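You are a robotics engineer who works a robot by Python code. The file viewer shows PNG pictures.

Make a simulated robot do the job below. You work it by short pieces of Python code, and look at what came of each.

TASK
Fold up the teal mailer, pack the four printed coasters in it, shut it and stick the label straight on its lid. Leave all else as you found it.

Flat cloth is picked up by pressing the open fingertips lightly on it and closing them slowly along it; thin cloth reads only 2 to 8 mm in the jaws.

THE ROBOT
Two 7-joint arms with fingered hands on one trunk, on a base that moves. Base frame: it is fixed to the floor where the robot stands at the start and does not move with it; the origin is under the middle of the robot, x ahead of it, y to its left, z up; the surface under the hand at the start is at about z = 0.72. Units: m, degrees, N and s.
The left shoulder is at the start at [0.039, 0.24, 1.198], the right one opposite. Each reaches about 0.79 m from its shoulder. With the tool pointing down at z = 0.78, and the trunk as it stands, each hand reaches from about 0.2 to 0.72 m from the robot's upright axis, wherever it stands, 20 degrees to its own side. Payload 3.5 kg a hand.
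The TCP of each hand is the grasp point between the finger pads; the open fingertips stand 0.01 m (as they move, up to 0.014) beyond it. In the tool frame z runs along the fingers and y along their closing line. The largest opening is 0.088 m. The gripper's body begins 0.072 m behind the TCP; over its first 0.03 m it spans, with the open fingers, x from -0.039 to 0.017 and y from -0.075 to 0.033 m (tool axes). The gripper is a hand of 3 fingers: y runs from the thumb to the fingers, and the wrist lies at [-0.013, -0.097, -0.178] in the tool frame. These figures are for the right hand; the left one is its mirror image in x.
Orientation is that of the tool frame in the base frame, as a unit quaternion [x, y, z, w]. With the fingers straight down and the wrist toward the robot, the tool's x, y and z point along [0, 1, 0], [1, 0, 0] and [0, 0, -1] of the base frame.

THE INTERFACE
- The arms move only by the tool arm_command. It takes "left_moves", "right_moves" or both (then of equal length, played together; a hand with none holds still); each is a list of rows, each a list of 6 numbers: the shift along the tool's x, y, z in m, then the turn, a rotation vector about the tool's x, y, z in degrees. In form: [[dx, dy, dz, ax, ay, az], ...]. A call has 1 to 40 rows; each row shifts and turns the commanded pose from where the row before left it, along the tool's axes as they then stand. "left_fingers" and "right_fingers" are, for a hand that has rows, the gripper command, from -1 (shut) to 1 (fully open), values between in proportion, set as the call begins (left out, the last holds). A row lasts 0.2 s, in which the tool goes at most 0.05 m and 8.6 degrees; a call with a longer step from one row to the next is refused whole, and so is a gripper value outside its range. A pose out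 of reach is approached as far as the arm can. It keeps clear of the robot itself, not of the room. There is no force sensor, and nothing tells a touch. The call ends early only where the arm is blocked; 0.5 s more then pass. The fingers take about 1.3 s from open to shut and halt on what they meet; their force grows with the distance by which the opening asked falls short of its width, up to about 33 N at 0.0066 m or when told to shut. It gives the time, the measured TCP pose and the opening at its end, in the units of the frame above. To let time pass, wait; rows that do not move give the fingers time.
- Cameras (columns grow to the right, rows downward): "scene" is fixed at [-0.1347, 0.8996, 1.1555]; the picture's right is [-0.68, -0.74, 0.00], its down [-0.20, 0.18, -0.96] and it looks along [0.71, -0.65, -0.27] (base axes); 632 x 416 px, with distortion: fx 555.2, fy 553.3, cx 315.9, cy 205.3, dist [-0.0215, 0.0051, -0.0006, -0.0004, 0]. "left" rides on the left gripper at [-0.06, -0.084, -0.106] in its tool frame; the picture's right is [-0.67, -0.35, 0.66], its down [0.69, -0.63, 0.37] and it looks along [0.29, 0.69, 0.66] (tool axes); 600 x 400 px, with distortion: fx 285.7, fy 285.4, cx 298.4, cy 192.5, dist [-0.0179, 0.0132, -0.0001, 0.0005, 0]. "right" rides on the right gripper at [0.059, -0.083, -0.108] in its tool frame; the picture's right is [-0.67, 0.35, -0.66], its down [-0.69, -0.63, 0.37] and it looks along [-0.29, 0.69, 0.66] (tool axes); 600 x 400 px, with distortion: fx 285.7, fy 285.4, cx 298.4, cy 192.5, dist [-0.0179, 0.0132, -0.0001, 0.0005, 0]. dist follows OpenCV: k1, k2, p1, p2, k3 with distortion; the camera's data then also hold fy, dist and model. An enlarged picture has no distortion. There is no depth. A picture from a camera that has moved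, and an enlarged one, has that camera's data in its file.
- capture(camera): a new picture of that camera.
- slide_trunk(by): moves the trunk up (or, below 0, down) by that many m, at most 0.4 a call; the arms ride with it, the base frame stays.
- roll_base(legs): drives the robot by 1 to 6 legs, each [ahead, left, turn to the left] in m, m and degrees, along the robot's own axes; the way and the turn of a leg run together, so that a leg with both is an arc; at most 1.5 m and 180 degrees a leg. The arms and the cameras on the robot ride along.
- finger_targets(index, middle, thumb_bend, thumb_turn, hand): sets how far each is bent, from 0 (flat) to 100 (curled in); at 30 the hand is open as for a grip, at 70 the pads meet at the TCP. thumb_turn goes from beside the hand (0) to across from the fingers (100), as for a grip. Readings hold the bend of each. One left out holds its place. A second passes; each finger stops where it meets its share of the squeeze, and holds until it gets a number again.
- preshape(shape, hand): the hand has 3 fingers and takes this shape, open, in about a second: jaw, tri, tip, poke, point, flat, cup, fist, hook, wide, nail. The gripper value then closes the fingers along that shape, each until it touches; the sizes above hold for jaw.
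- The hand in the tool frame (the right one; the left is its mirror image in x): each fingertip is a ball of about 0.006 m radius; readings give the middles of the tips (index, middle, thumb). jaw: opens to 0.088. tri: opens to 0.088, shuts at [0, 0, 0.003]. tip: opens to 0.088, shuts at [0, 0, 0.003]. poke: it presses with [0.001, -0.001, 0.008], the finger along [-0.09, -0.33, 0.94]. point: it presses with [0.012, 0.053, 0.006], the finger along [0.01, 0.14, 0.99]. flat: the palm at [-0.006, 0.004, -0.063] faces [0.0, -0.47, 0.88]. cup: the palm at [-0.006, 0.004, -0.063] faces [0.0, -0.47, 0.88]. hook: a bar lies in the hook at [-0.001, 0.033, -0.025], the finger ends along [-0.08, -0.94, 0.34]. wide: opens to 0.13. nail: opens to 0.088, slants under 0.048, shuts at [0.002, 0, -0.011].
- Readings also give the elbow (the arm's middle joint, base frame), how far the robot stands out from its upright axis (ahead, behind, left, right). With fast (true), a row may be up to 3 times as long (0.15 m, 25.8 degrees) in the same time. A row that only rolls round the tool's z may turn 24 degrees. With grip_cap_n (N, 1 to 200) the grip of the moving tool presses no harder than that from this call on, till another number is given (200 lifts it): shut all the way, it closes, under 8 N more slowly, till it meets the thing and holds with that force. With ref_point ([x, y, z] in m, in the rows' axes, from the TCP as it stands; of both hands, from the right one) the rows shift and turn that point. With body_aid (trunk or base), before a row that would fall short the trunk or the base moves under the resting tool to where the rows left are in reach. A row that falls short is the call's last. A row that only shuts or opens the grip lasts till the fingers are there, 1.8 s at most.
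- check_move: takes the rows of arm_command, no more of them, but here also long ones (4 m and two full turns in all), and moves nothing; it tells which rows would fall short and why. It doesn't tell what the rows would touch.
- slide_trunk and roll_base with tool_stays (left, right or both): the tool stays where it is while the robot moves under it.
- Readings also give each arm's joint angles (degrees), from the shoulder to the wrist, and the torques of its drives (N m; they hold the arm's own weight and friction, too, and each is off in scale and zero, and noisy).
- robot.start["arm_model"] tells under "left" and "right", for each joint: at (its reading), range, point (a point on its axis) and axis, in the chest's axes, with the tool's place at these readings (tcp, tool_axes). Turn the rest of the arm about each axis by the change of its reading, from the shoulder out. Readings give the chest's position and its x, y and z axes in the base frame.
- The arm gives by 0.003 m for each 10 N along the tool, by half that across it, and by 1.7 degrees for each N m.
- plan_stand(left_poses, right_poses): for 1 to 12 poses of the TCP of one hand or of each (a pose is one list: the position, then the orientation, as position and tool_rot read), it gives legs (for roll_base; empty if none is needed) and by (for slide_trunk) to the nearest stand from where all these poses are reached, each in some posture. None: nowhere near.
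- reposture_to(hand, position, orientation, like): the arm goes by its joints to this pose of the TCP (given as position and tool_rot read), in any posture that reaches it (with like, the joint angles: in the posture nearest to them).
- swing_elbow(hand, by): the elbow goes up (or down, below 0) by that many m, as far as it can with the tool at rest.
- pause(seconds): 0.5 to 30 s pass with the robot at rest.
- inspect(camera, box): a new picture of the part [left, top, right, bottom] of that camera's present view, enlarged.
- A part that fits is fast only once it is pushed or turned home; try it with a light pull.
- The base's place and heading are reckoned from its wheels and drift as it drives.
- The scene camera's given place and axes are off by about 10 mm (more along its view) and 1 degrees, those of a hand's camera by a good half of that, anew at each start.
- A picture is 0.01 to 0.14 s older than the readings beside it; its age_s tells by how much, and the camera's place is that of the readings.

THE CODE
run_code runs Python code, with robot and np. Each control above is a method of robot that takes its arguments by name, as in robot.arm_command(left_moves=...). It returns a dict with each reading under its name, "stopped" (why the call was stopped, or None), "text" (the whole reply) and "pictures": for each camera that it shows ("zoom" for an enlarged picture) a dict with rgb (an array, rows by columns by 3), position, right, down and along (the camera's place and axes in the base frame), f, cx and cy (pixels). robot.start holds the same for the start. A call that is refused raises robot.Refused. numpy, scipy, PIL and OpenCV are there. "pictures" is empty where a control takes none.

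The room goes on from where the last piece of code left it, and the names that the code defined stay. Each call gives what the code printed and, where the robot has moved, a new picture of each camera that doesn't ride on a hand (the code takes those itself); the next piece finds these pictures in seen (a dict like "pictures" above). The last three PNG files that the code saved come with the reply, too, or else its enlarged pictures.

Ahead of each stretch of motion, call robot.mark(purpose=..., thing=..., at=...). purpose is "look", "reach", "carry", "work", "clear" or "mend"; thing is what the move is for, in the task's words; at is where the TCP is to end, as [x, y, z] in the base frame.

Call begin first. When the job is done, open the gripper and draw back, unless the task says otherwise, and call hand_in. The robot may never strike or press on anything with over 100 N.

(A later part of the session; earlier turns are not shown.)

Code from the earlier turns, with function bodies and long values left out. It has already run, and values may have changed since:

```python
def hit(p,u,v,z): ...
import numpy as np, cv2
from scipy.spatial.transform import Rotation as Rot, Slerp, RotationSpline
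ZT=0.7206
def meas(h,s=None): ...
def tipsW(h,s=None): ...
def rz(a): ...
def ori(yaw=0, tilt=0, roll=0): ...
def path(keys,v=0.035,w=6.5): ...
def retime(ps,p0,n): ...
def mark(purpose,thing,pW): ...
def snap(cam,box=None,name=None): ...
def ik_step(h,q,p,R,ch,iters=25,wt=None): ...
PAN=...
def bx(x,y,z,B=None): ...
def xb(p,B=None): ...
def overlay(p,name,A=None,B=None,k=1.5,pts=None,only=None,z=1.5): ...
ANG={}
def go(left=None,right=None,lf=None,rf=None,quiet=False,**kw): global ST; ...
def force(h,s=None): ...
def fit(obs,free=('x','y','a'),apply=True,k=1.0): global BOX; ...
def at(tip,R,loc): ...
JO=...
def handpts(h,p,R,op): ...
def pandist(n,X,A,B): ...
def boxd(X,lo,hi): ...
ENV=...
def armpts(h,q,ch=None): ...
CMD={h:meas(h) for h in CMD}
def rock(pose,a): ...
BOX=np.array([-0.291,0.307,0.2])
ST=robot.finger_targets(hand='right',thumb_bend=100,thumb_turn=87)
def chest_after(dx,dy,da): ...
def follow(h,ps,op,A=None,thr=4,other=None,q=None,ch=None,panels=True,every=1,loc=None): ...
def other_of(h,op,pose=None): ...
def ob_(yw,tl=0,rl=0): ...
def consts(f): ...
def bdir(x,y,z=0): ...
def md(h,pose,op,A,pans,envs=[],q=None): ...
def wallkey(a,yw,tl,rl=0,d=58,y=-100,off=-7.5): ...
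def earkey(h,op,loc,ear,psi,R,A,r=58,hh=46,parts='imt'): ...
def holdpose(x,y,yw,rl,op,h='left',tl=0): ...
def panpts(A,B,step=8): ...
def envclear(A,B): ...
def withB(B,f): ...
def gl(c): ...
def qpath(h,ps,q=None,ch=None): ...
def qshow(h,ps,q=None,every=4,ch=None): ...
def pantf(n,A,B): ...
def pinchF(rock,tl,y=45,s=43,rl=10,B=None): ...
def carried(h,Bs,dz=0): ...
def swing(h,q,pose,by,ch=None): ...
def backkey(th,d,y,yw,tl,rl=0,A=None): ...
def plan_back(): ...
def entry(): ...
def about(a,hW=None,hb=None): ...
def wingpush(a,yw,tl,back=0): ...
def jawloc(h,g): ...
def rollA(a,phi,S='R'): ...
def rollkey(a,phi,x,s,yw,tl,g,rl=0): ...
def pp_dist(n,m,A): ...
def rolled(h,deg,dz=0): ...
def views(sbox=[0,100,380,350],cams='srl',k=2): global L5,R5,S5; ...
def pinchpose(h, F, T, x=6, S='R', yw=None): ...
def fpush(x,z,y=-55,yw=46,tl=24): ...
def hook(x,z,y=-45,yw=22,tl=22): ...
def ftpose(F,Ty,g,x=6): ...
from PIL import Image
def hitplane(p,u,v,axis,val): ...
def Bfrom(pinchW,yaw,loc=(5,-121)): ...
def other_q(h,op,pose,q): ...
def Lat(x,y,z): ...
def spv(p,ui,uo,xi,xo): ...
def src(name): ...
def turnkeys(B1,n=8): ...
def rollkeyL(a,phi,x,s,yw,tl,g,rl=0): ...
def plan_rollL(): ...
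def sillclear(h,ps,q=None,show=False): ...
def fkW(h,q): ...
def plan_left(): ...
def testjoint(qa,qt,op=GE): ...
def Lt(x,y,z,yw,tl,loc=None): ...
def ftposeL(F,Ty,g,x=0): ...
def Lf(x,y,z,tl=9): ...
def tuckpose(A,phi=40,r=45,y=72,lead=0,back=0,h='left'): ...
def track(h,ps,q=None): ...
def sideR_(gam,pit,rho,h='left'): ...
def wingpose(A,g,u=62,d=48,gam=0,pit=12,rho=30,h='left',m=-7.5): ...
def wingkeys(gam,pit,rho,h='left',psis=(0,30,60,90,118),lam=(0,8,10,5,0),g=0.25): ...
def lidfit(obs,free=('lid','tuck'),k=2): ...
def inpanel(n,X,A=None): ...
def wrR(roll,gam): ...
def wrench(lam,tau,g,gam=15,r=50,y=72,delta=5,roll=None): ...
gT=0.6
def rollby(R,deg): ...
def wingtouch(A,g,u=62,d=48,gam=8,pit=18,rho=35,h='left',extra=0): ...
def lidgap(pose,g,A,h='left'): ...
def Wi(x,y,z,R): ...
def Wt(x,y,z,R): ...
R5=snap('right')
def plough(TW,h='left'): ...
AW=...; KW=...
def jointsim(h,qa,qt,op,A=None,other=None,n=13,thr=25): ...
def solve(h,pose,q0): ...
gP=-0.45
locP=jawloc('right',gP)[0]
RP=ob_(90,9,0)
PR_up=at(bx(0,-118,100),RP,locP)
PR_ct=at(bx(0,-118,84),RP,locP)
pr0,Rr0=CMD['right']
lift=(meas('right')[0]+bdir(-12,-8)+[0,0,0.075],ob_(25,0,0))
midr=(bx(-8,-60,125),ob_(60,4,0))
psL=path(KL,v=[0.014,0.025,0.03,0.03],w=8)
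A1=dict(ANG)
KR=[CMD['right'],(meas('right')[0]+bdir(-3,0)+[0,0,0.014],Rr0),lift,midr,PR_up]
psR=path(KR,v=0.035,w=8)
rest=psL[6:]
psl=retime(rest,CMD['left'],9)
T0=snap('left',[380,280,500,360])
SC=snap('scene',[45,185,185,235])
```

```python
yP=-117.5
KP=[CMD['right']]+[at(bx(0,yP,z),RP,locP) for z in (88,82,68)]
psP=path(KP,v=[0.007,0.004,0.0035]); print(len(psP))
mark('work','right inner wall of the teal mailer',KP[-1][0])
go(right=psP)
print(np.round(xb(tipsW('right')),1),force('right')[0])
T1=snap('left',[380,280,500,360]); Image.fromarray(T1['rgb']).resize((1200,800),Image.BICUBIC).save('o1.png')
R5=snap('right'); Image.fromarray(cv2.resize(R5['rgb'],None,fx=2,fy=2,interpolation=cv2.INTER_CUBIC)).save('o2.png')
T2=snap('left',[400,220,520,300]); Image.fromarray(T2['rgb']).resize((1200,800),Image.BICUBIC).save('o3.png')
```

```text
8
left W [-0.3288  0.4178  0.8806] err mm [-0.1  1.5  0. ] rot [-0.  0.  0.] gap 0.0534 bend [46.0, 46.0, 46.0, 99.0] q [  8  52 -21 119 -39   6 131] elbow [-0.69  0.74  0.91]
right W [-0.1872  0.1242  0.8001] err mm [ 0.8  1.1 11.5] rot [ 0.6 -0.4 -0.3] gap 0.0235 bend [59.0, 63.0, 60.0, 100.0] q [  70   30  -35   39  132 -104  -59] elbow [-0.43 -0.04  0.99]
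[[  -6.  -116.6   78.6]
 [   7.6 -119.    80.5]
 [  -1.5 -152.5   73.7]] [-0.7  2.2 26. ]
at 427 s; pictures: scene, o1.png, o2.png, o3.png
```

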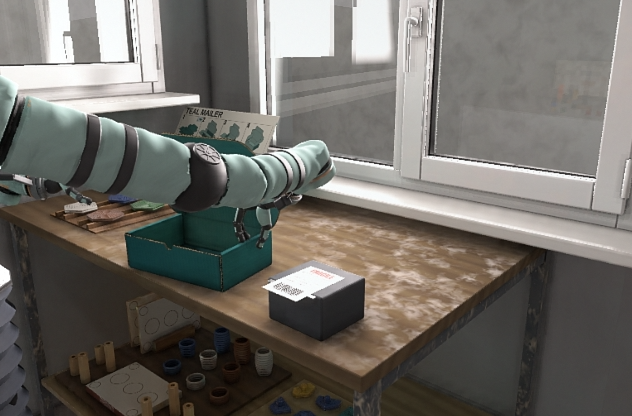

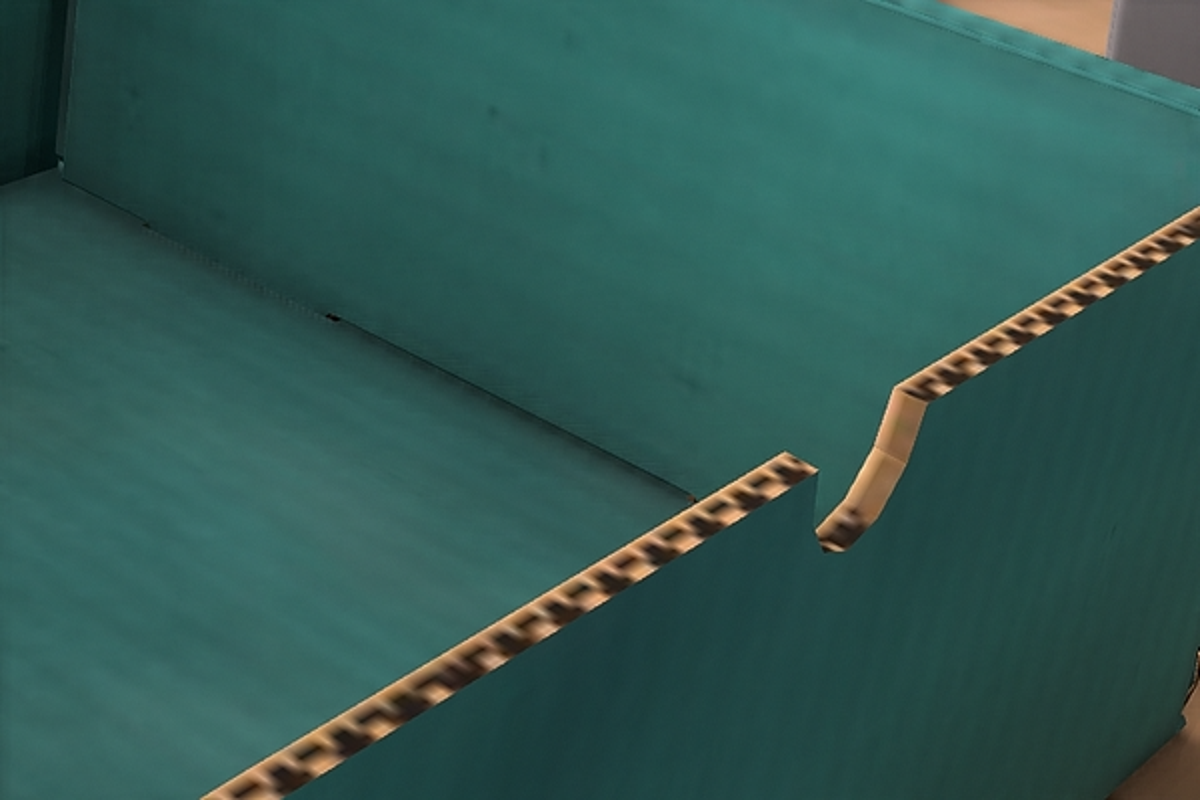

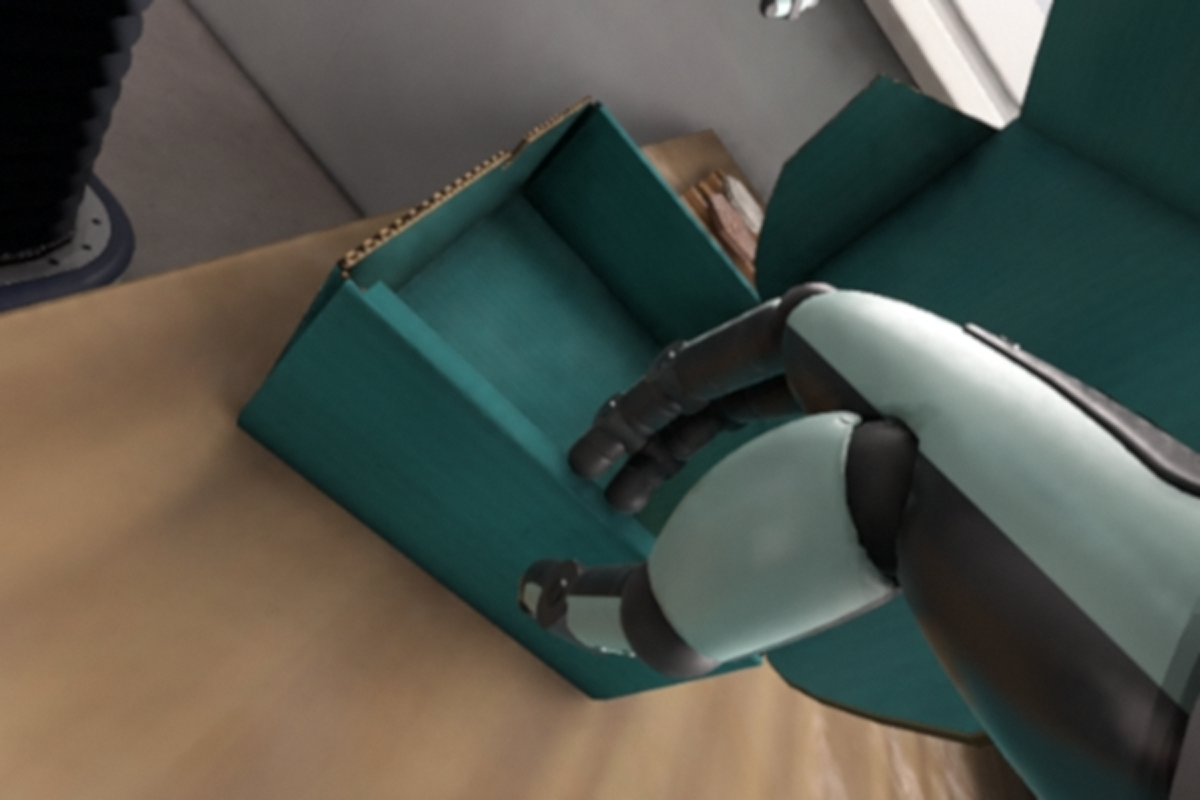

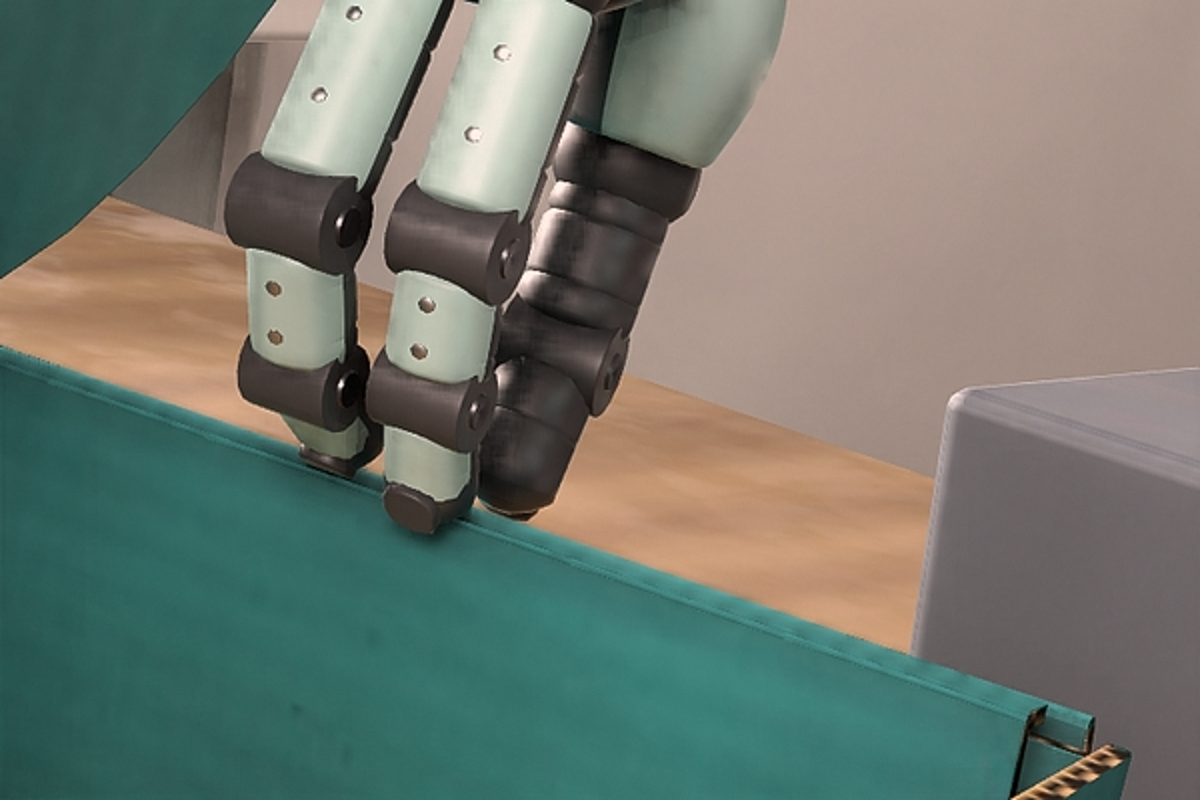

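```python
S5=snap('scene',[0,100,380,350]); L5=snap('left')
overlay(L5,'o3.png',k=2); overlay(R5,'o2.png',k=2)
TWR=[(22,4.5,55,46,43,50,10),(40,11,55,46,40,50,10),(62,10,56,47,27,42,12),(90,6,58,48,10,34,16),(115,0,60,48,0,28,18),(135,-4,62,48,-3,27,18)]
KWR,AWR=plough(TWR,h='right')
print([np.round(xb(k[0])).astype(int).tolist() for k in KWR])
for seed in ([20,0,6,93,-56,17,92],[30,20,-20,85,120,-20,-70],[30,20,-10,85,-50,20,110]):
    q,e=solve('right',KWR[0],seed); print('seed',seed,np.round(q),round(e,4))
    ps=path(KWR,v=0.012,w=6)
    follow('right',ps,gT,q=q,panels=False,every=3)
```

```text
[[92, -174, 160], [69, -166, 155], [62, -150, 150], [60, -120, 150], [70, -93, 153], [82, -76, 157]]
seed [20, 0, 6, 93, -56, 17, 92] [ 46.  16.   3.  51. -53.  48.  89.] 0.0001
0 [  82 -172  159] [ 44  16   2  54 -53  47  90]  wrist-disp:-14 wrist-label:-14 fore-disp:-15 fore-label:-16
3 [  65 -162  153] [ 42  18  -1  56 -54  49  95]  wrist-disp:-16 wrist-label:-17 fore-disp:-17 fore-label:-18
6 [  60 -141  150] [ 48  24 -11  49 -57  58 107]  wrist-disp:-0 wrist-label:-1 fore-disp:-2 fore-label:-3
9 [  63 -110  150] [ 60  25 -21  33 -61  73 109]   fore-disp:20
12 [ 75 -84 155] [ 73  20 -30  11 -60  85 103] ERR 0.005 
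13 [ 82 -76 157] [ 72  21 -36  16 -55  82 106] ERR 0.011 
seed [30, 20, -20, 85, 120, -20, -70] [ 46.  15.   4.  51. 150. -48. -65.] 0.0001
0 [  82 -172  159] [ 44  16   3  54 150 -48 -64]  wrist-disp:-14 wrist-label:-14 fore-disp:-15 fore-label:-16
3 [  65 -162  153] [ 42  18   0  56 150 -50 -58]  wrist-disp:-16 wrist-label:-17 fore-disp:-17 fore-label:-18
6 [  60 -141  150] [ 48  23  -9  49 152 -59 -41]  wrist-disp:-0 wrist-label:-1 fore-disp:-2 fore-label:-3
9 [  63 -110  150] [ 59  23 -15  33 154 -74 -29]   fore-disp:20
12 [ 75 -84 155] [ 72  19 -17  12 156 -86 -26] ERR 0.005 
13 [ 82 -76 157] [ 74  18 -21   8 160 -87 -27] ERR 0.018 
seed [30, 20, -10, 85, -50, 20, 110] [ 46.  17.   1.  50. -50.  47.  88.] 0.0
0 [  82 -172  159] [ 44  17   0  54 -50  46  89]  wrist-disp:-14 wrist-label:-14 fore-disp:-15 fore-label:-16
3 [  65 -162  153] [ 42  19  -3  56 -51  49  94]  wrist-disp:-16 wrist-label:-17 fore-disp:-17 fore-label:-18
6 [  60 -141  150] [ 48  25 -13  49 -54  58 106]  wrist-disp:-0 wrist-label:-1 fore-disp:-2 fore-label:-3
9 [  63 -110  150] [ 60  25 -23  33 -58  72 109]   fore-disp:20
12 [ 75 -84 155] [ 73  20 -33  11 -58  85 102] ERR 0.005 
13 [ 82 -76 157] [ 72  21 -38  16 -52  81 105] ERR 0.011
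at 427 s; pictures: o3.png, o2.png
```

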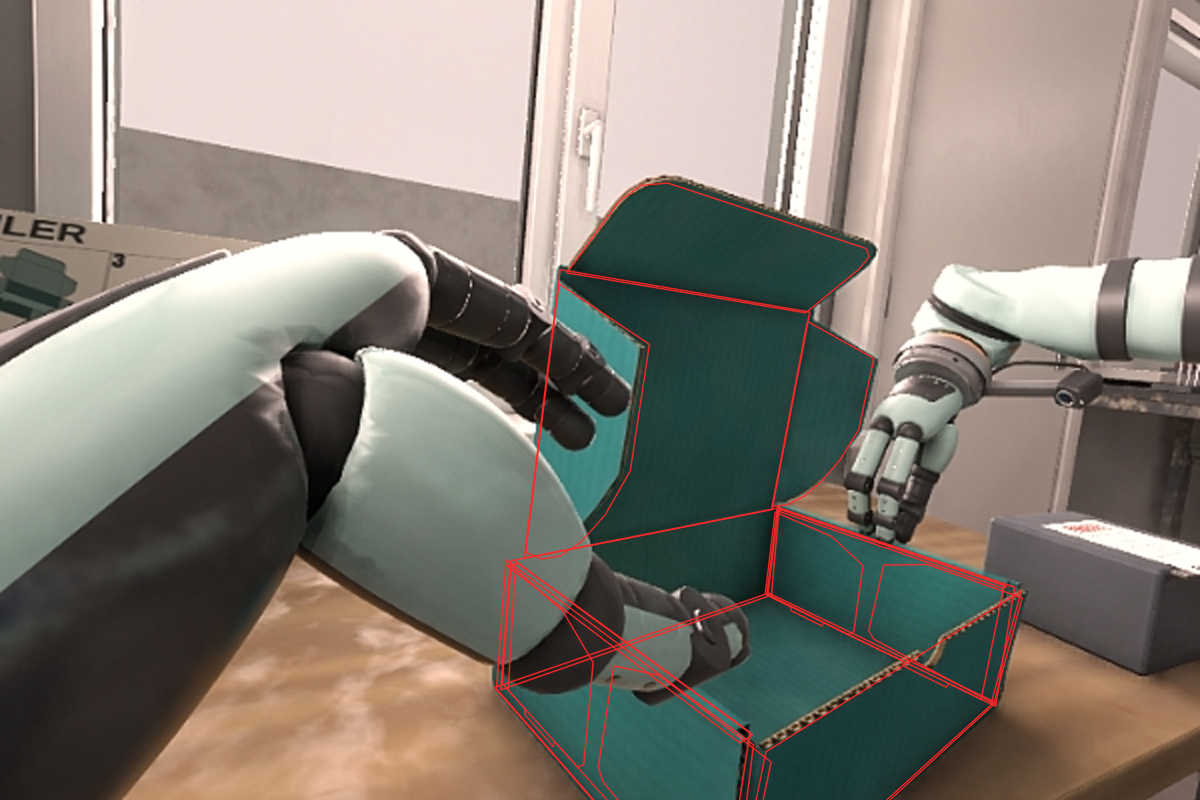

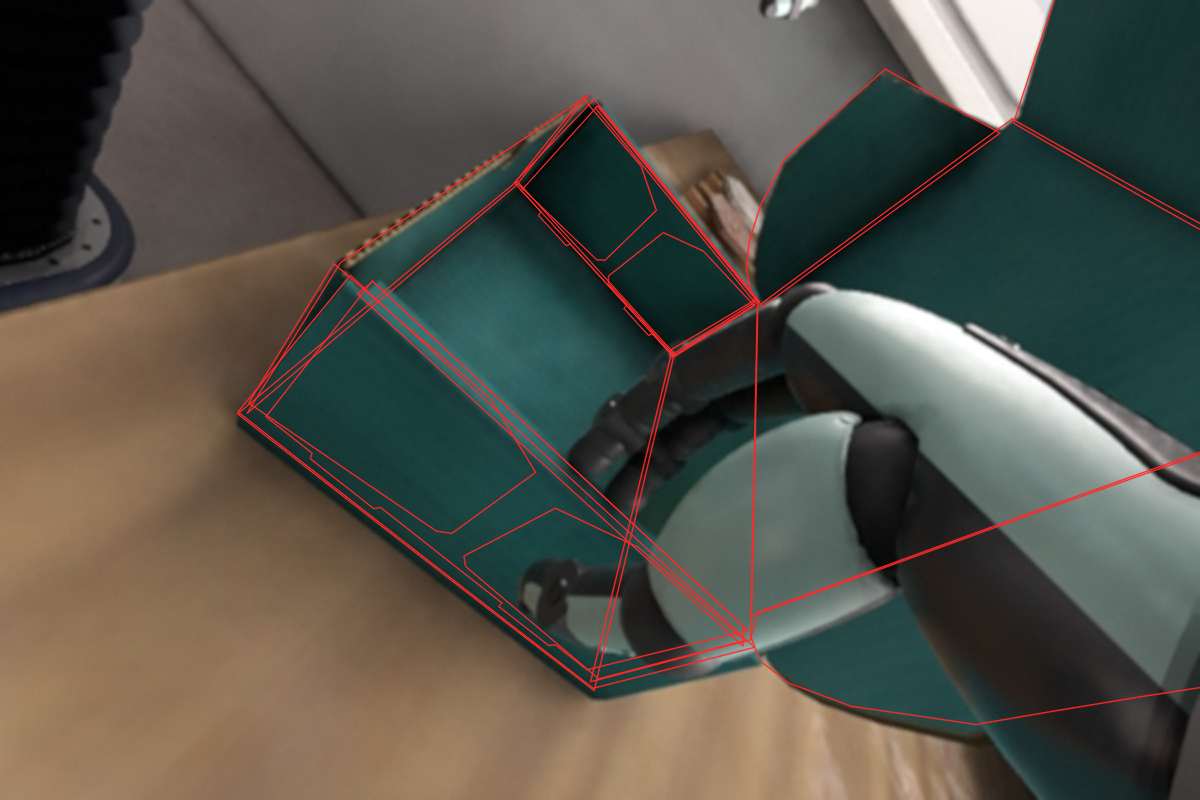

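```python
print(src('chest_after')); print(src('shift_drift'))
print({k:v for k,v in ST.items() if 'stand' in k or 'base' in k or 'trunk' in k})
def contactn(h,pose,g,A,n):
    H=handpts(h,*pose,g); X,r=H['t']; 
    Xd=np.concatenate([np.linspace(X[i],X[i+1],5) for i in range(12)]); rd=np.concatenate([np.linspace(r[i],r[i+1],5) for i in range(12)])
    d=pandist(n,Xd,A,BOX)-rd; i=d.argmin(); x=Xd[i]; e=1e-4
    gr=np.array([(pandist(n,(x+e*v)[None],A,BOX)-pandist(n,(x-e*v)[None],A,BOX))[0]/(2*e) for v in np.eye(3)])
    c=x-gr*rd[i]
    return np.round(-rz(-BOX[2]).apply(gr),2),np.round(xb(c)),i//5
for k,a in zip(KW,AW): print(a['wingL'],contactn('left',k,gT,a,'wingL'))
print({k:np.array(v).tolist() for k,v in JO.items()})
```

```text
(dx, dy, da)
{'trunk travel left (down, up)': [-0.186, 0.269], 'stands out': [0.7, 0.236, 0.55, 0.377]}
2 (array([-0.73, -0.68,  0.03]), array([ 67., 176., 143.]), np.int64(8))
16 (array([-0.72, -0.69,  0.02]), array([ 46., 174., 137.]), np.int64(7))
36 (array([-0.76, -0.62, -0.19]), array([ 29., 162., 127.]), np.int64(4))
62 (array([-0.46, -0.88, -0.09]), array([ 29., 134., 122.]), np.int64(0))
90 (array([ 0., -1., -0.]), array([ 28., 113., 129.]), np.int64(0))
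115 (array([ 0.42, -0.91, -0.01]), array([ 37.,  93., 136.]), np.int64(0))
135 (array([ 0.7 , -0.71, -0.07]), array([ 52.,  78., 140.]), np.int64(0))
{'t': [[0, -50, 1, 6], [1, -45, -17, 7], [4, -36, -45, 9], [7, -29, -64, 13], [9, -24, -80, 13]], 'i': [[5.0, 49.0, 2.0, 6.0], [7.0, 44.0, -12.0, 6.5], [8.0, 37.0, -32.0, 7.0], [10.0, 25.0, -67.0, 8.0]], 'm': [[-9.0, 50.0, 3.0, 6.0], [-9.0, 53.0, -14.0, 6.5], [-9.0, 53.0, -35.0, 7.0], [-9.0, 25.0, -67.0, 8.0]]}
at 427 s; pictures: none, as the robot has not moved
```

```python
ch9=chest_after(0.09,0,0)
def mind(h,pose,op,q,A,ch,skip='t'):
    H=handpts(h,*pose,op); H.update(armpts(h,q,ch)); env=(999,); box=(999,)
    for k,(X,r) in H.items():
        for n in ENV:
            env=min(env,(round(1000*(boxd(X,*ENV[n])-r).min()),k,n))
        if k in skip: continue
        for n in PAN:
            box=min(box,(round(1000*(pandist(n,X,A,BOX)-r).min()),k,n))
    return env,box
for gam,rho,pit in [(43,30,15),(43,25,20),(43,35,20),(43,40,25),(43,20,15),(43,50,30),(35,30,20),(50,30,20)]:
    K_,A_=plough([(22,4.5,55,46,gam,rho,pit),(40,11,55,46,gam-3,rho,pit)],h='right')
    for k,a in zip(K_,A_):
        q,e,_=ik_step('right',[50,20,-15,70,140,-48,-55],*k,ch9,80)
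        n,c,i=contactn('right',k,gT,a,'wingR')
        print((gam,rho,pit),a['wingR'],n,c,i,np.round(q).astype(int),round(e,3),mind('right',k,gT,q,a,ch9))
```

```text
(43, 30, 15) 22 [-0.76  0.65  0.08] [  52. -170.  138.] 6 [ 27  33 -18  90 133  -5 -37] 0.0 ((11, 'fore', 'label'), (55, 'palm', 'wingR'))
(43, 30, 15) 40 [-0.75  0.64 -0.15] [  41. -148.  123.] 0 [ 24  34 -18  93 133  -8 -36] 0.0 ((7, 'fore', 'label'), (58, 'palm', 'wingR'))
(43, 25, 20) 22 [-0.73  0.68  0.1 ] [  51. -171.  141.] 6 [ 34  47 -35  94 132  12 -28] 0.0 ((34, 'fore', 'disp'), (53, 'palm', 'wingR'))
(43, 25, 20) 40 [-0.75  0.64 -0.15] [  41. -148.  123.] 0 [ 30  47 -33  97 131   8 -27] 0.0 ((29, 'fore', 'disp'), (57, 'palm', 'wingR'))
(43, 35, 20) 22 [-0.72  0.69  0.11] [  51. -172.  142.] 7 [ 29  38 -23  91 129  -2 -35] 0.0 ((25, 'fore', 'label'), (50, 'palm', 'wingR'))
(43, 35, 20) 40 [-0.75  0.64 -0.15] [  41. -148.  123.] 0 [ 26  38 -22  95 129  -6 -35] 0.0 ((20, 'fore', 'label'), (54, 'palm', 'wingR'))
(43, 40, 25) 22 [-0.74  0.67 -0.06] [  51. -172.  144.] 7 [ 33  44 -29  92 125   0 -33] 0.0 ((40, 'fore', 'disp'), (44, 'palm', 'wingR'))
(43, 40, 25) 40 [-0.75  0.64 -0.15] [  41. -148.  123.] 0 [ 29  44 -27  96 125  -3 -33] 0.0 ((34, 'fore', 'label'), (48, 'palm', 'wingR'))
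(43, 20, 15) 22 [-0.8   0.6   0.05] [  52. -169.  136.] 6 [ 30  41 -29  93 135   8 -29] 0.0 ((22, 'fore', 'disp'), (57, 'palm', 'wingR'))
(43, 20, 15) 40 [-0.75  0.64 -0.15] [  41. -148.  123.] 0 [ 27  42 -28  96 135   5 -28] 0.0 ((17, 'fore', 'disp'), (61, 'palm', 'wingR'))
(43, 50, 30) 22 [-0.74  0.67 -0.06] [  51. -172.  148.] 7 [ 34  44 -28  92 121  -6 -35] 0.0 ((49, 'fore', 'label'), (35, 'palm', 'wingR'))
(43, 50, 30) 40 [-0.75  0.64 -0.15] [  41. -148.  123.] 0 [ 30  44 -26  95 122 -10 -35] 0.0 ((44, 'fore', 'label'), (40, 'palm', 'wingR'))
(35, 30, 20) 22 [-0.84  0.55  0.02] [  52. -170.  139.] 6 [ 32  40 -24  88 133 -11 -28] 0.0 ((29, 'fore', 'label'), (53, 'palm', 'wingR'))
(35, 30, 20) 40 [-0.75  0.64 -0.15] [  41. -148.  123.] 0 [ 29  40 -23  90 134 -15 -28] 0.0 ((25, 'fore', 'label'), (59, 'palm', 'wingR'))
(50, 30, 20) 22 [-0.64  0.76  0.04] [  51. -171.  142.] 7 [ 31  43 -32  96 131  18 -39] 0.0 ((31, 'fore', 'disp'), (50, 'palm', 'wingR'))
(50, 30, 20) 40 [-0.75  0.64 -0.15] [  41. -148.  123.] 0 [ 27  44 -31 100 129  15 -37] 0.0 ((26, 'fore', 'disp'), (52, 'palm', 'wingR'))
at 427 s; pictures: none, as the robot has not moved
```

```python
TWR=[(22,4.5,55,46,43,45,27),(40,11,55,46,40,45,27),(62,10,56,47,27,40,24),(90,6,58,48,10,34,21),(115,1,60,48,0,28,19),(135,-3,62,48,-3,27,18)]
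KWR,AWR=plough(TWR,h='right')
pre=(KWR[0][0]+bdir(4,-26),KWR[0][1])
pre2=(KWR[0][0]+bdir(-40,-40)+[0,0,-0.005],Slerp([0,1],Rot.concatenate([RP,KWR[0][1]]))(0.7))
offR=at(bx(0,-122,108),RP,locP)
psA=path([PR_ct,offR,pre2,pre,KWR[0]],v=0.025,w=7); psB=path(KWR,v=0.012,w=6)
COAST={'green':(-0.072,0.674),'red':(-0.194,0.674),'blue':(-0.07,0.79),'white':(-0.19,0.79)}
for d in [(0.04,0,0),(0.06,0.03,0),(0.07,0.06,0),(0.09,0.06,0),(0.06,0.03,6)]:
    ch=chest_after(*d); q0_=ik_step('right',ST['right_joint angles'],*PR_ct,ch,80)[0]
    o=qpath('right',psA+psB,q=q0_,ch=ch); print(d)
    for i in [len(psA)//2,len(psA)-1,len(psA)+3,len(psA)+7,len(o)-1]:
        q,e,pts=o[i]; print('   ',i,np.round(q).astype(int),round(e,3),mind('right',(psA+psB)[i],gT,q,dict(ANG,wingR=0),ch)[0])
    for n,(X,Y) in COAST.items():
        q,e,pts=ik_step('left',[61,18,-54,72,50,-64,46],np.array([X,Y,0.745]),ori(0),ch,80)
        print('   ',n,np.round(q).astype(int),round(e,3),'elbow',np.round(pts[3],2))
```

```text
(0.04, 0, 0)
    9 [ 47  41 -17  63 138 -70 -42] 0.0 (72, 't', 'disp')
    18 [ 39  33 -20  78 119 -16 -32] 0.0 (39, 'fore', 'label')
    22 [ 35  33 -18  81 123 -23 -32] 0.0 (32, 'fore', 'label')
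    26 [ 42  31 -17  67 141 -51 -28] 0.0 (28, 'fore', 'label')
    32 [ 57  24 -21  43 151 -73 -19] 0.0 (40, 'fore', 'disp')
    green [ 57  49 -40  47  76 -50  18] 0.0 elbow [-0.45  0.68  0.98]
    red [ 34  68 -36  89  65 -51  45] 0.0 elbow [-0.56  0.76  0.99]
    blue [ 70  43 -50   2 119 -47 -33] 0.018 elbow [-0.41  0.63  1.02]
    white [ 36  72 -39  68  91 -40  10] 0.0 elbow [-0.56  0.77  1.02]
(0.06, 0.03, 0)
    9 [ 43  45 -15  67 141 -72 -42] 0.0 (72, 't', 'disp')
    18 [ 34  37 -17  82 122 -18 -32] 0.0 (39, 'fore', 'label')
    22 [ 30  37 -15  85 127 -25 -33] 0.0 (32, 'fore', 'label')
    26 [ 37  35 -16  72 144 -52 -28] 0.0 (28, 'fore', 'label')
    32 [ 52  29 -21  53 152 -72 -17] 0.0 (40, 'fore', 'disp')
    green [ 52  51 -40  61  69 -53  32] 0.0 elbow [-0.45  0.72  0.98]
    red [ 31  68 -35  97  59 -56  54] 0.0 elbow [-0.55  0.8   0.99]
    blue [ 58  51 -37  33  92 -48  -6] 0.0 elbow [-0.43  0.72  1.  ]
    white [ 31  75 -38  80  81 -39  24] 0.0 elbow [-0.56  0.81  1.02]
(0.07, 0.06, 0)
    9 [ 41  48 -14  66 146 -75 -43] 0.0 (72, 't', 'disp')
    18 [ 31  40 -15  83 129 -21 -36] 0.0 (40, 'fore', 'label')
    22 [ 28  40 -13  86 133 -28 -36] 0.0 (34, 'fore', 'label')
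    26 [ 35  38 -15  73 149 -55 -28] 0.0 (28, 'fore', 'label')
    32 [ 49  33 -21  55 155 -74 -16] 0.0 (40, 'fore', 'disp')
    green [ 51  51 -40  68  64 -57  41] 0.0 elbow [-0.44  0.75  0.97]
    red [ 30  66 -35 102  56 -61  61] 0.0 elbow [-0.54  0.82  0.98]
    blue [ 53  55 -39  49  84 -48  10] 0.0 elbow [-0.44  0.77  0.99]
    white [ 29  75 -36  87  72 -42  35] 0.0 elbow [-0.55  0.84  1.02]
(0.09, 0.06, 0)
    9 [ 37  50 -13  73 145 -73 -42] 0.0 (72, 't', 'disp')
    18 [ 28  41 -15  88 127 -19 -34] 0.0 (39, 'fore', 'label')
    22 [ 24  41 -13  91 132 -26 -35] 0.0 (33, 'fore', 'label')
    26 [ 31  40 -14  79 148 -53 -28] 0.0 (28, 'fore', 'label')
    32 [ 45  35 -22  63 154 -70 -15] 0.0 (38, 'fore', 'disp')
    green [ 47  54 -39  75  62 -58  45] 0.0 elbow [-0.44  0.77  0.97]
    red [ 27  68 -34 106  54 -61  64] 0.0 elbow [-0.53  0.83  0.98]
    blue [ 48  59 -39  58  82 -48  16] 0.0 elbow [-0.45  0.79  0.99]
    white [ 25  78 -35  92  70 -40  38] 0.0 elbow [-0.55  0.85  1.03]
(0.06, 0.03, 6)
    9 [ 33  52 -10  73 144 -69 -43] 0.0 (72, 't', 'disp')
    18 [ 26  43 -13  88 127 -14 -35] 0.0 (40, 'fore', 'label')
    22 [ 22  42 -10  91 131 -22 -36] 0.0 (33, 'fore', 'label')
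    26 [ 29  41 -11  78 147 -49 -29] 0.0 (28, 'fore', 'label')
    32 [ 43  37 -19  62 154 -67 -17] 0.0 (38, 'fore', 'disp')
    green [ 60  42 -42  51  69 -53  26] 0.0 elbow [-0.45  0.7   0.98]
    red [ 40  59 -39  92  60 -59  50] 0.0 elbow [-0.56  0.79  0.97]
    blue [ 72  38 -46  11 103 -46 -22] 0.006 elbow [-0.41  0.67  1.01]
    white [ 41  66 -40  75  80 -46  21] 0.0 elbow [-0.56  0.8   1.  ]
at 427 s; pictures: none, as the robot has not moved
```

```python
DX=0.075
TWR=[(22,4.5,55,46,41,48,30),(40,11,55,46,39,48,30),(62,10,56,47,27,42,26),(90,6,58,48,10,34,22),(115,1,60,48,0,28,20),(135,-3,62,48,-3,27,18)]
KWR,AWR=plough(TWR,h='right')
print([contactn('right',k,gT,a,'wingR')[0].tolist() for k,a in zip(KWR,AWR)])
pre=(KWR[0][0]+bdir(4,-26),KWR[0][1])
pre2=(KWR[0][0]+bdir(-35,-42)+[0,0,0.0],Slerp([0,1],Rot.concatenate([RP,KWR[0][1]]))(0.75))
pre3=(pre2[0]-[DX,0,0],Slerp([0,1],Rot.concatenate([RP,KWR[0][1]]))(0.6))
ps=path([CMD['right'],at(bx(0,-118,92),RP,locP),at(bx(-3,-128,118),RP,locP),pre3],v=[0.012,0.02,0.025],w=7)
follow('right',ps,0.3,thr=8)
print(np.round(xb(pre3[0])))
```

```text
[[-0.8, 0.6, -0.06], [-0.75, 0.64, -0.15], [-0.46, 0.88, -0.08], [0.0, 1.0, -0.0], [0.42, 0.91, 0.01], [0.71, 0.71, -0.04]]
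0 [  -2 -136   74] [  71   28  -35   35  131 -105  -60]  i0-inR:7
1 [  -2 -136   82] [  71   29  -35   37  132 -105  -59]  
2 [  -2 -136   92] [  71   30  -35   39  132 -106  -57]  
3 [  -3 -140  106] [  71   32  -35   42  134 -107  -54]  
4 [  -5 -146  118] [  71   33  -35   44  135 -108  -52]  
5 [  -6 -151  124] [  71   34  -35   44  136 -109  -51]  
6 [  -7 -155  129] [  71   35  -34   45  137 -109  -50]  
7 [  -8 -159  134] [  70   36  -34   46  138 -108  -49]  
8 [  -8 -164  139] [  69   37  -33   48  138 -107  -48]  
9 [  -9 -168  143] [  67   38  -31   49  139 -105  -47]  
10 [  -9 -172  146] [  65   40  -30   51  140 -102  -46]  
11 [  -9 -176  149] [ 63  41 -28  54 140 -98 -45]  
12 [ -10 -180  152] [ 60  42 -26  56 140 -94 -44]  
13 [ -10 -183  154] [ 56  43 -24  60 140 -88 -43]  
14 [  -9 -187  155] [ 53  43 -21  63 139 -82 -41]  
15 [  -9 -190  156] [ 48  44 -19  67 138 -75 -40]  
16 [  -8 -193  156] [ 44  44 -16  71 136 -67 -39]  
[  -8. -193.  156.]
at 427 s; pictures: none, as the robot has not moved
```

```python
mark('reach','right lid wing of the teal mailer',pre3[0])
go(right=ps,rf=gT)
T1=snap('left',[380,280,500,360]); Image.fromarray(T1['rgb']).resize((1200,800),Image.BICUBIC).save('o1.png')
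views(cams='rl')
```

```text
left W [-0.3277  0.4171  0.8809] err mm [1.  0.8 0.3] rot [ 0.2  0.1 -0. ] gap 0.0534 bend [46.0, 46.0, 46.0, 99.0] q [  8  52 -21 119 -39   6 131] elbow [-0.69  0.74  0.9 ]
right W [-0.1828  0.0651  0.8775] err mm [-0.5 -0.5  0.6] rot [-0.1 -0.   0.2] gap 0.0724 bend [38.0, 38.0, 37.0, 98.0] q [ 44  44 -16  72 136 -66 -38] elbow [-0.53 -0.15  0.93]
at 431 s; pictures: scene, o1.png, o2.png, o3.png
```

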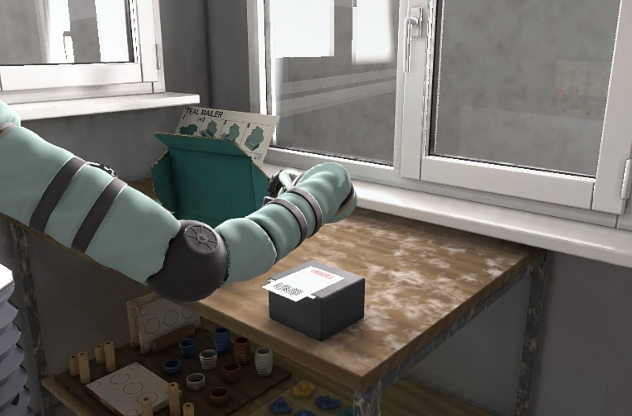

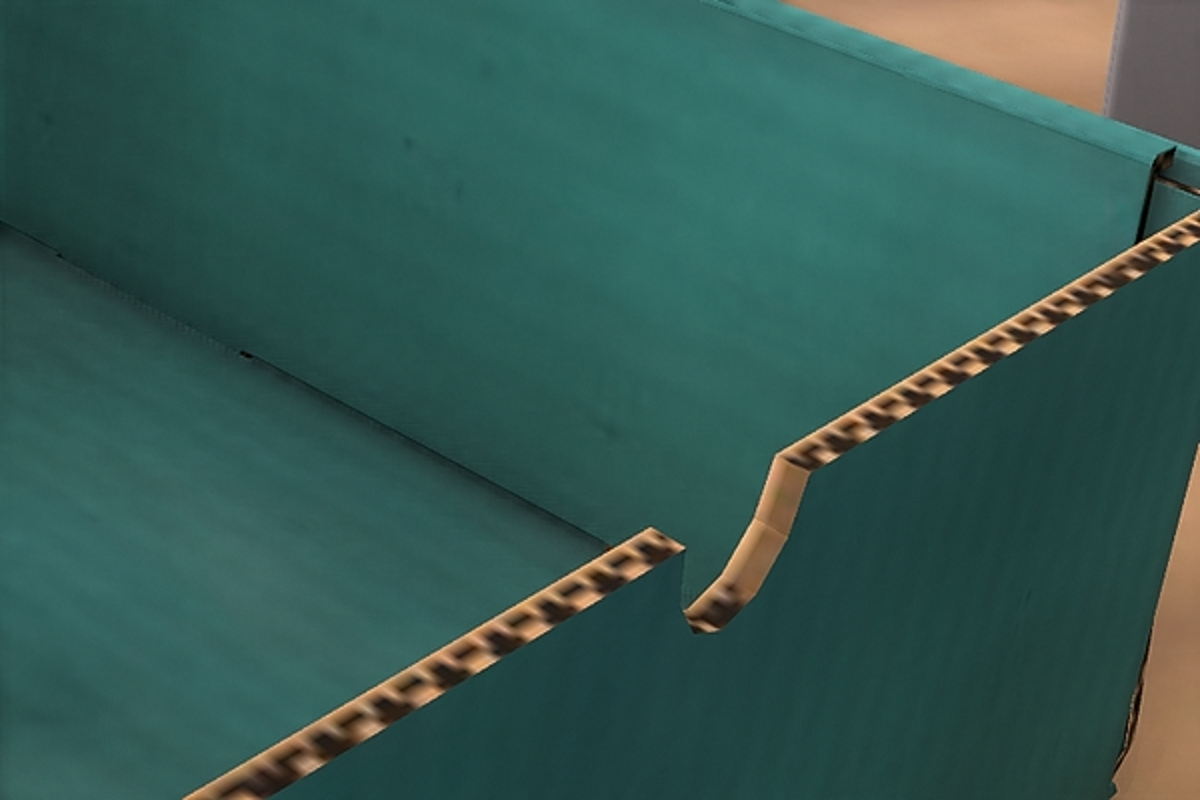

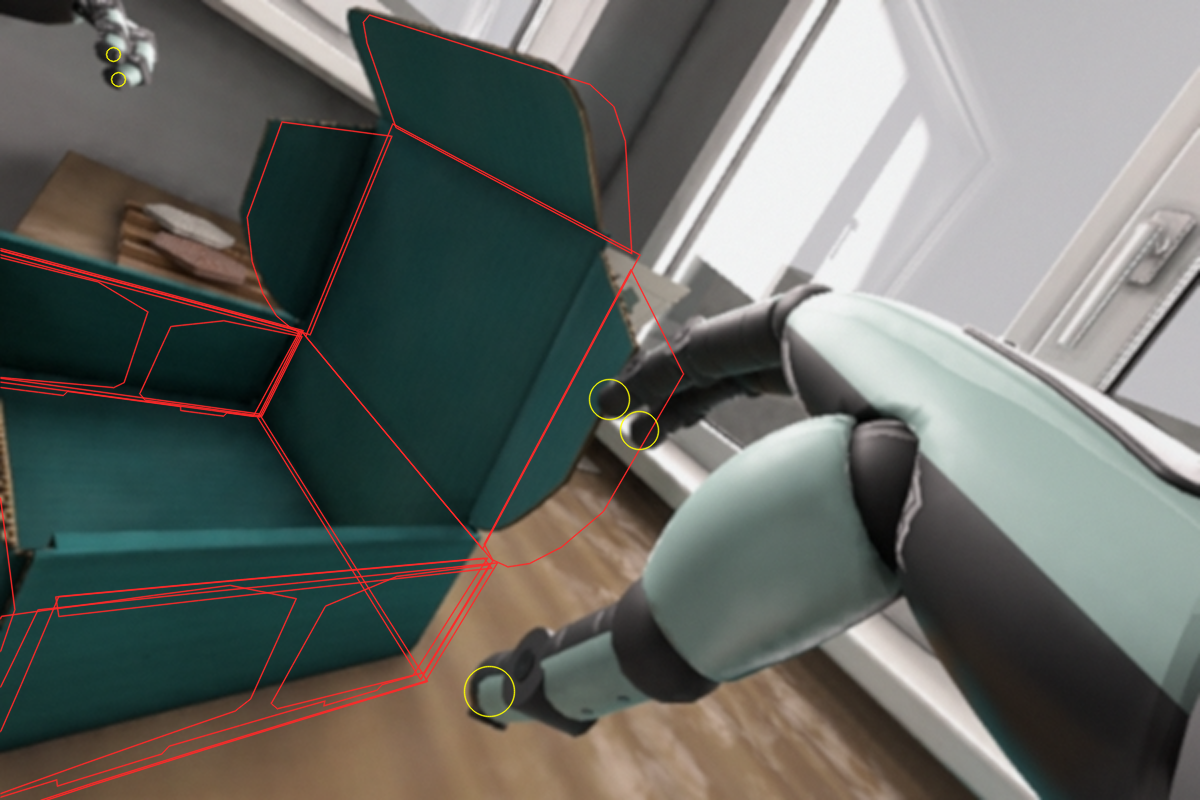

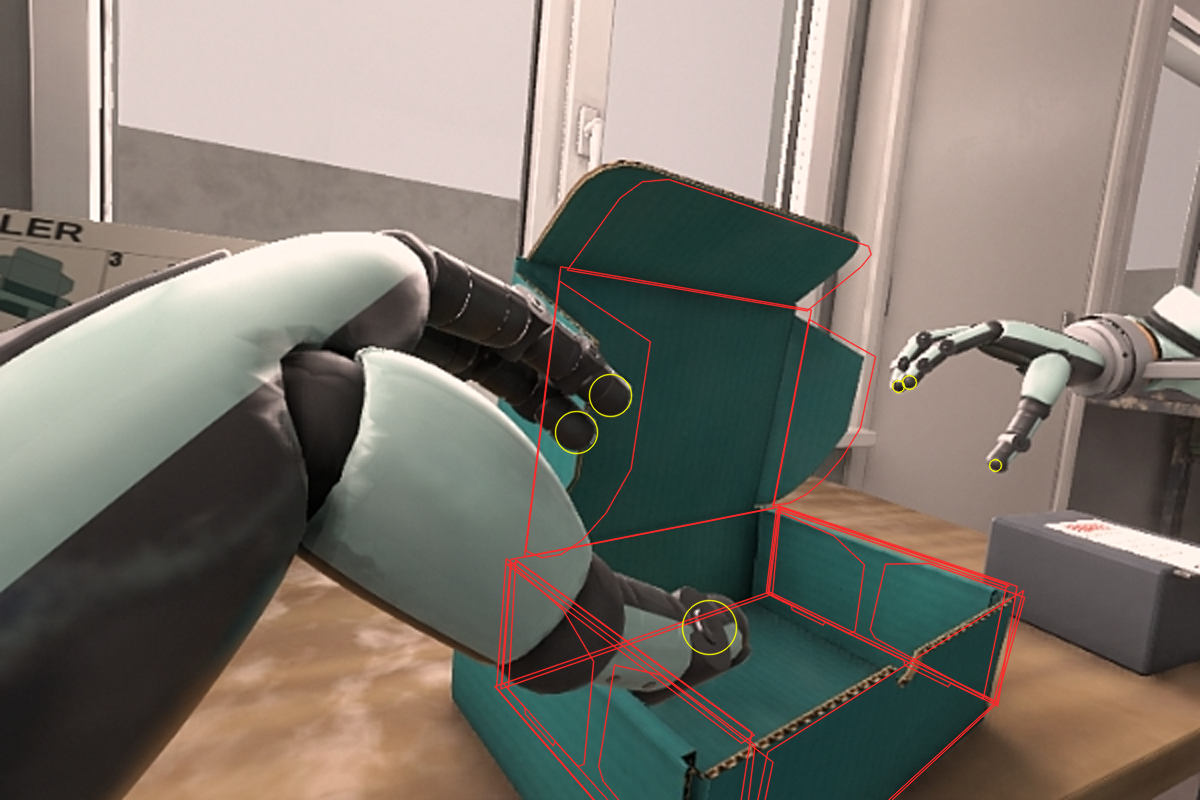

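```python
obs=[(L5,'base',(-81,-125,0),(986,711)),(L5,'base',(81,125,0),(453,699)),(L5,'lid',(307,111.5,1.5),(520,259)),(L5,'lid',(307,-111.5,1.5),(795,305)),
     (R5,'base',(81,-125,0),(421,651)),(R5,'lid',(307,-111.5,1.5),(609,239)),(R5,'lid',(307,111.5,1.5),(384,126)),
     (R5,'wingL',(279,176,1.5),(267,120)),(L5,'wingR',(279,-176,1.5),(864,357)),(R5,'wingR',(279,-176,1.5),(637,348))]
A,B=fit(obs,free=('x','y','a','lid','wingL','wingR'),k=2)
views()
```

```text
{'x': -213.3, 'y': 276.2, 'a': 11.2, 'lid': 5.3, 'wingL': 90.8, 'wingR': 25.9} res mm [[-2.9, 1.4], [-0.2, -3.4], [1.9, 1.2], [-0.3, 1.7], [-2.4, 2.5], [0.7, 0.4], [-0.5, -4.9], [2.4, -3.4], [-0.3, -0.7], [-0.0, -0.7]]
at 431 s; pictures: o1.png, o2.png, o3.png
```

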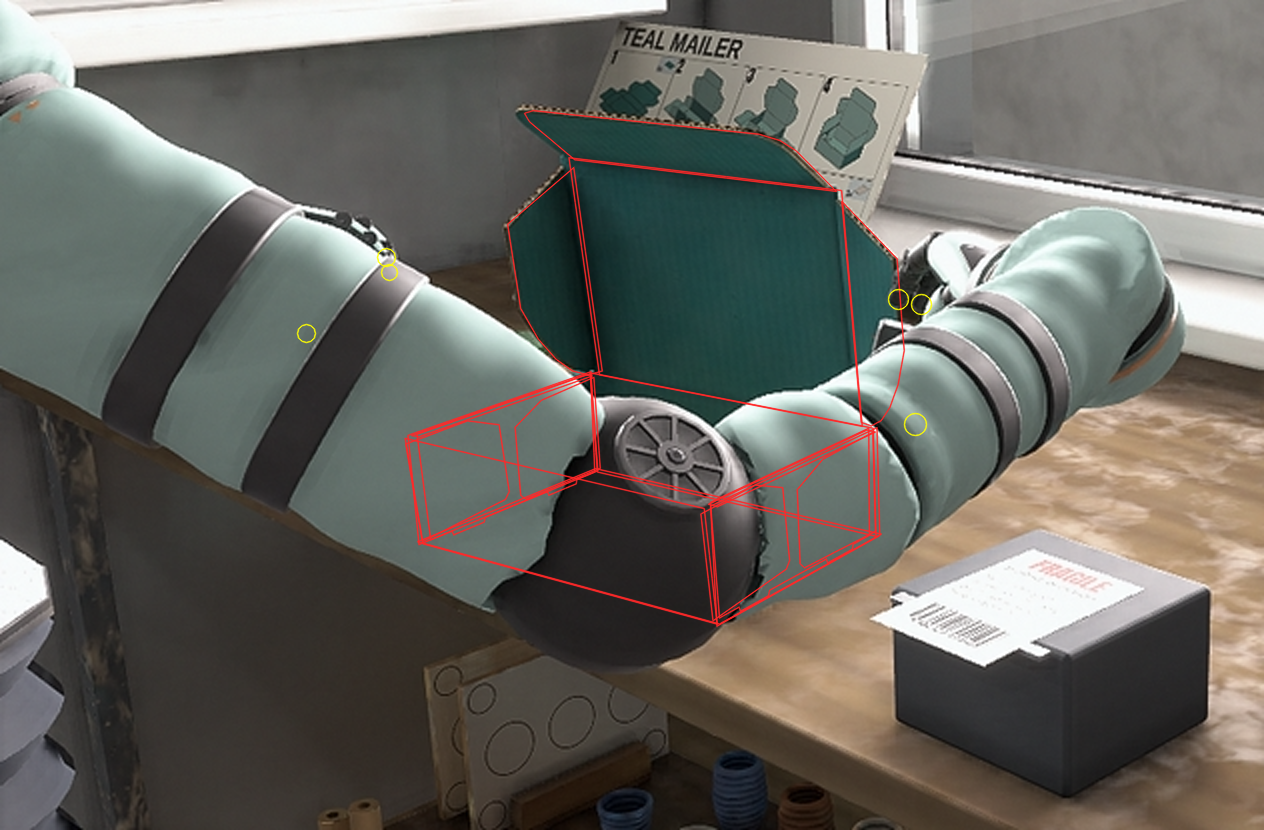

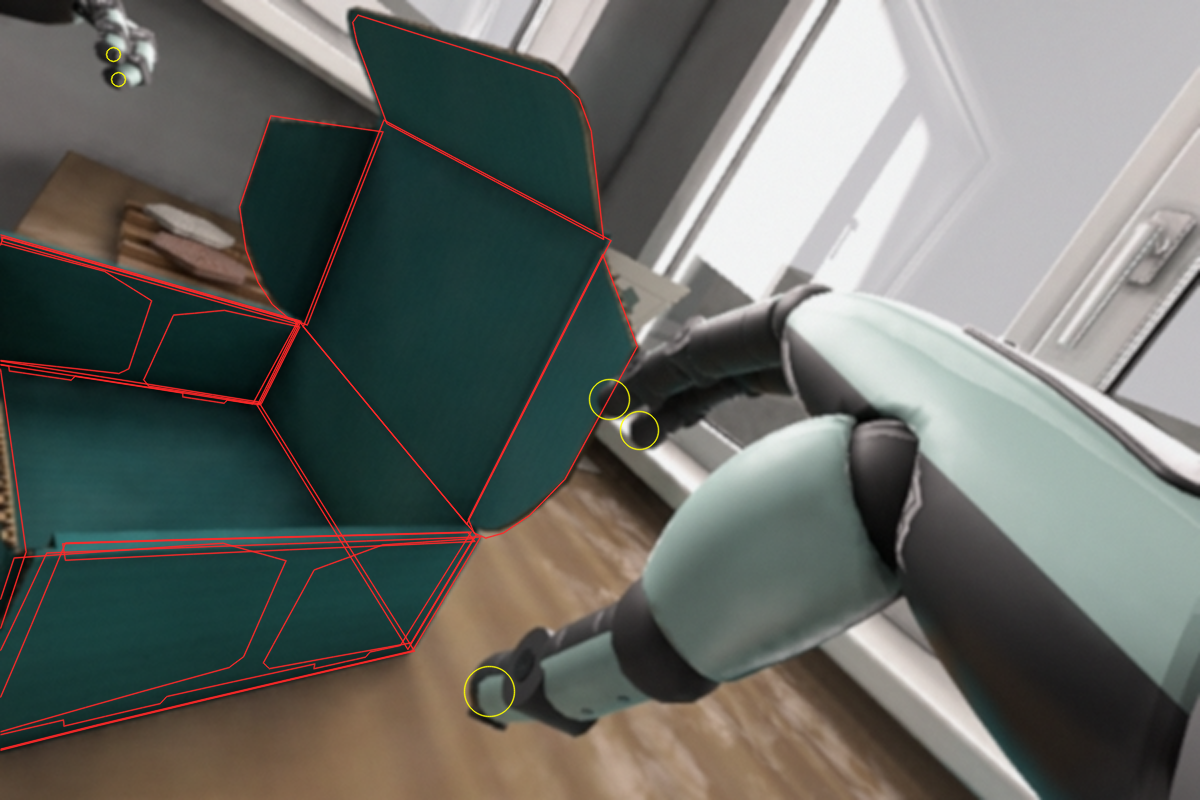

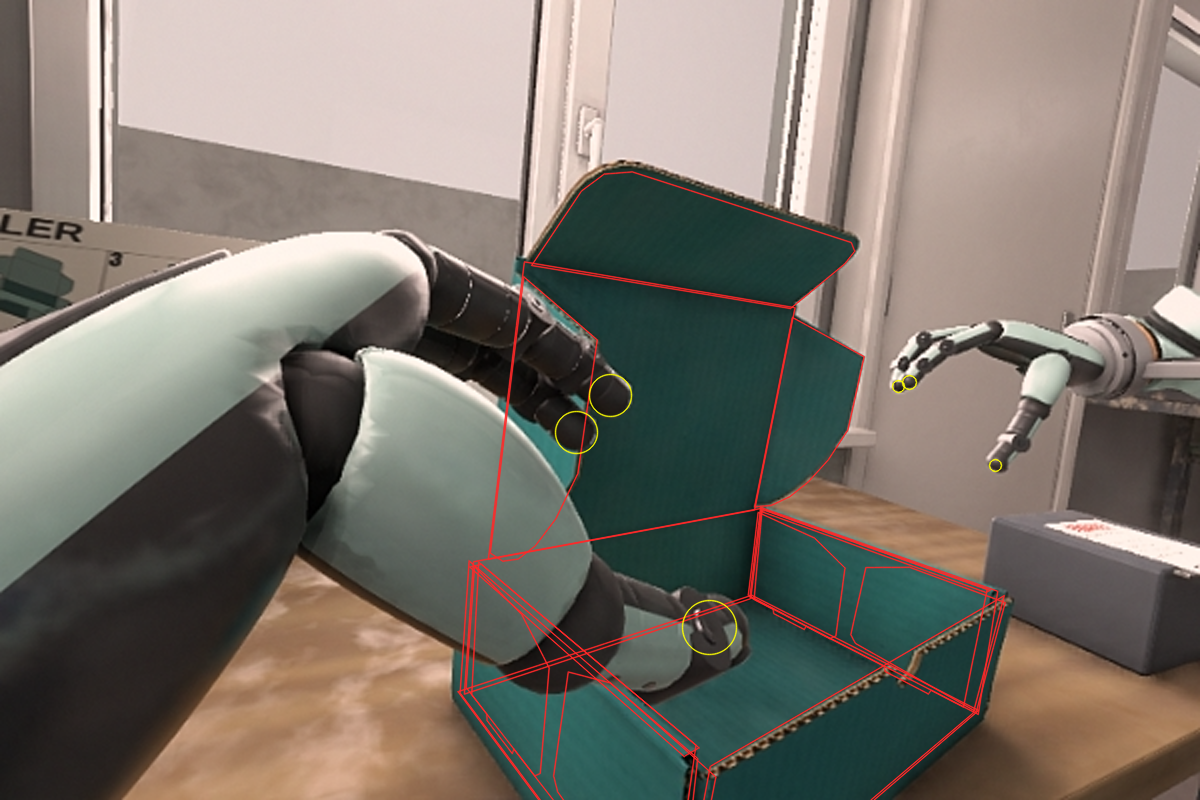

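```python
ANG['wingL']=93
HP,dz=holdpose(18,-36,-20,0,1.0,h='left',tl=0)
EP_=(bx(-135,15,155),ob_(-20,45,0))
chD=chest_after(DX,0,0)
EPd=(EP_[0]+[DX,0,0],EP_[1])
back=path([HP,(HP[0]+bdir(-12,6)+[0,0,0.08],HP[1]),(bx(-25,-18,125),ob_(-20,15,0)),EPd],v=0.03,w=7)
qHs=ik_step('left',[55,18,-50,80,45,-70,60],*HP,chD,80)[0]
o=qpath('left',back,q=qHs,ch=chD); qE=o[-1][0]; print(np.round(qHs),np.round(qE),np.round(o[-1][2][5],2))
jointsim('left',ST['left_joint angles'],qE,0.2,other=other_of('right',gT),n=9,thr=45)
```

```text
[ 50.  14. -49.  89.  37. -94.  83.] [  43.   26.  -69.  128.   -7. -107.  106.] [-0.46  0.31  0.93]
0.00 [-87 159 162] {}
0.12 [-73 132 160] {}
0.25 [-65 107 157] {'box': (33, 'm', 'wingL')}
0.38 [-64  83 153] {'box': (33, 'm', 'wingL')}
0.50 [-69  62 149] {'box': (44, 'm', 'wingL')}
0.62 [-80  44 147] {}
0.75 [-95  30 146] {}
0.88 [-114   20  148] {}
1.00 [-135   15  155] {}
at 431 s; pictures: none, as the robot has not moved
```

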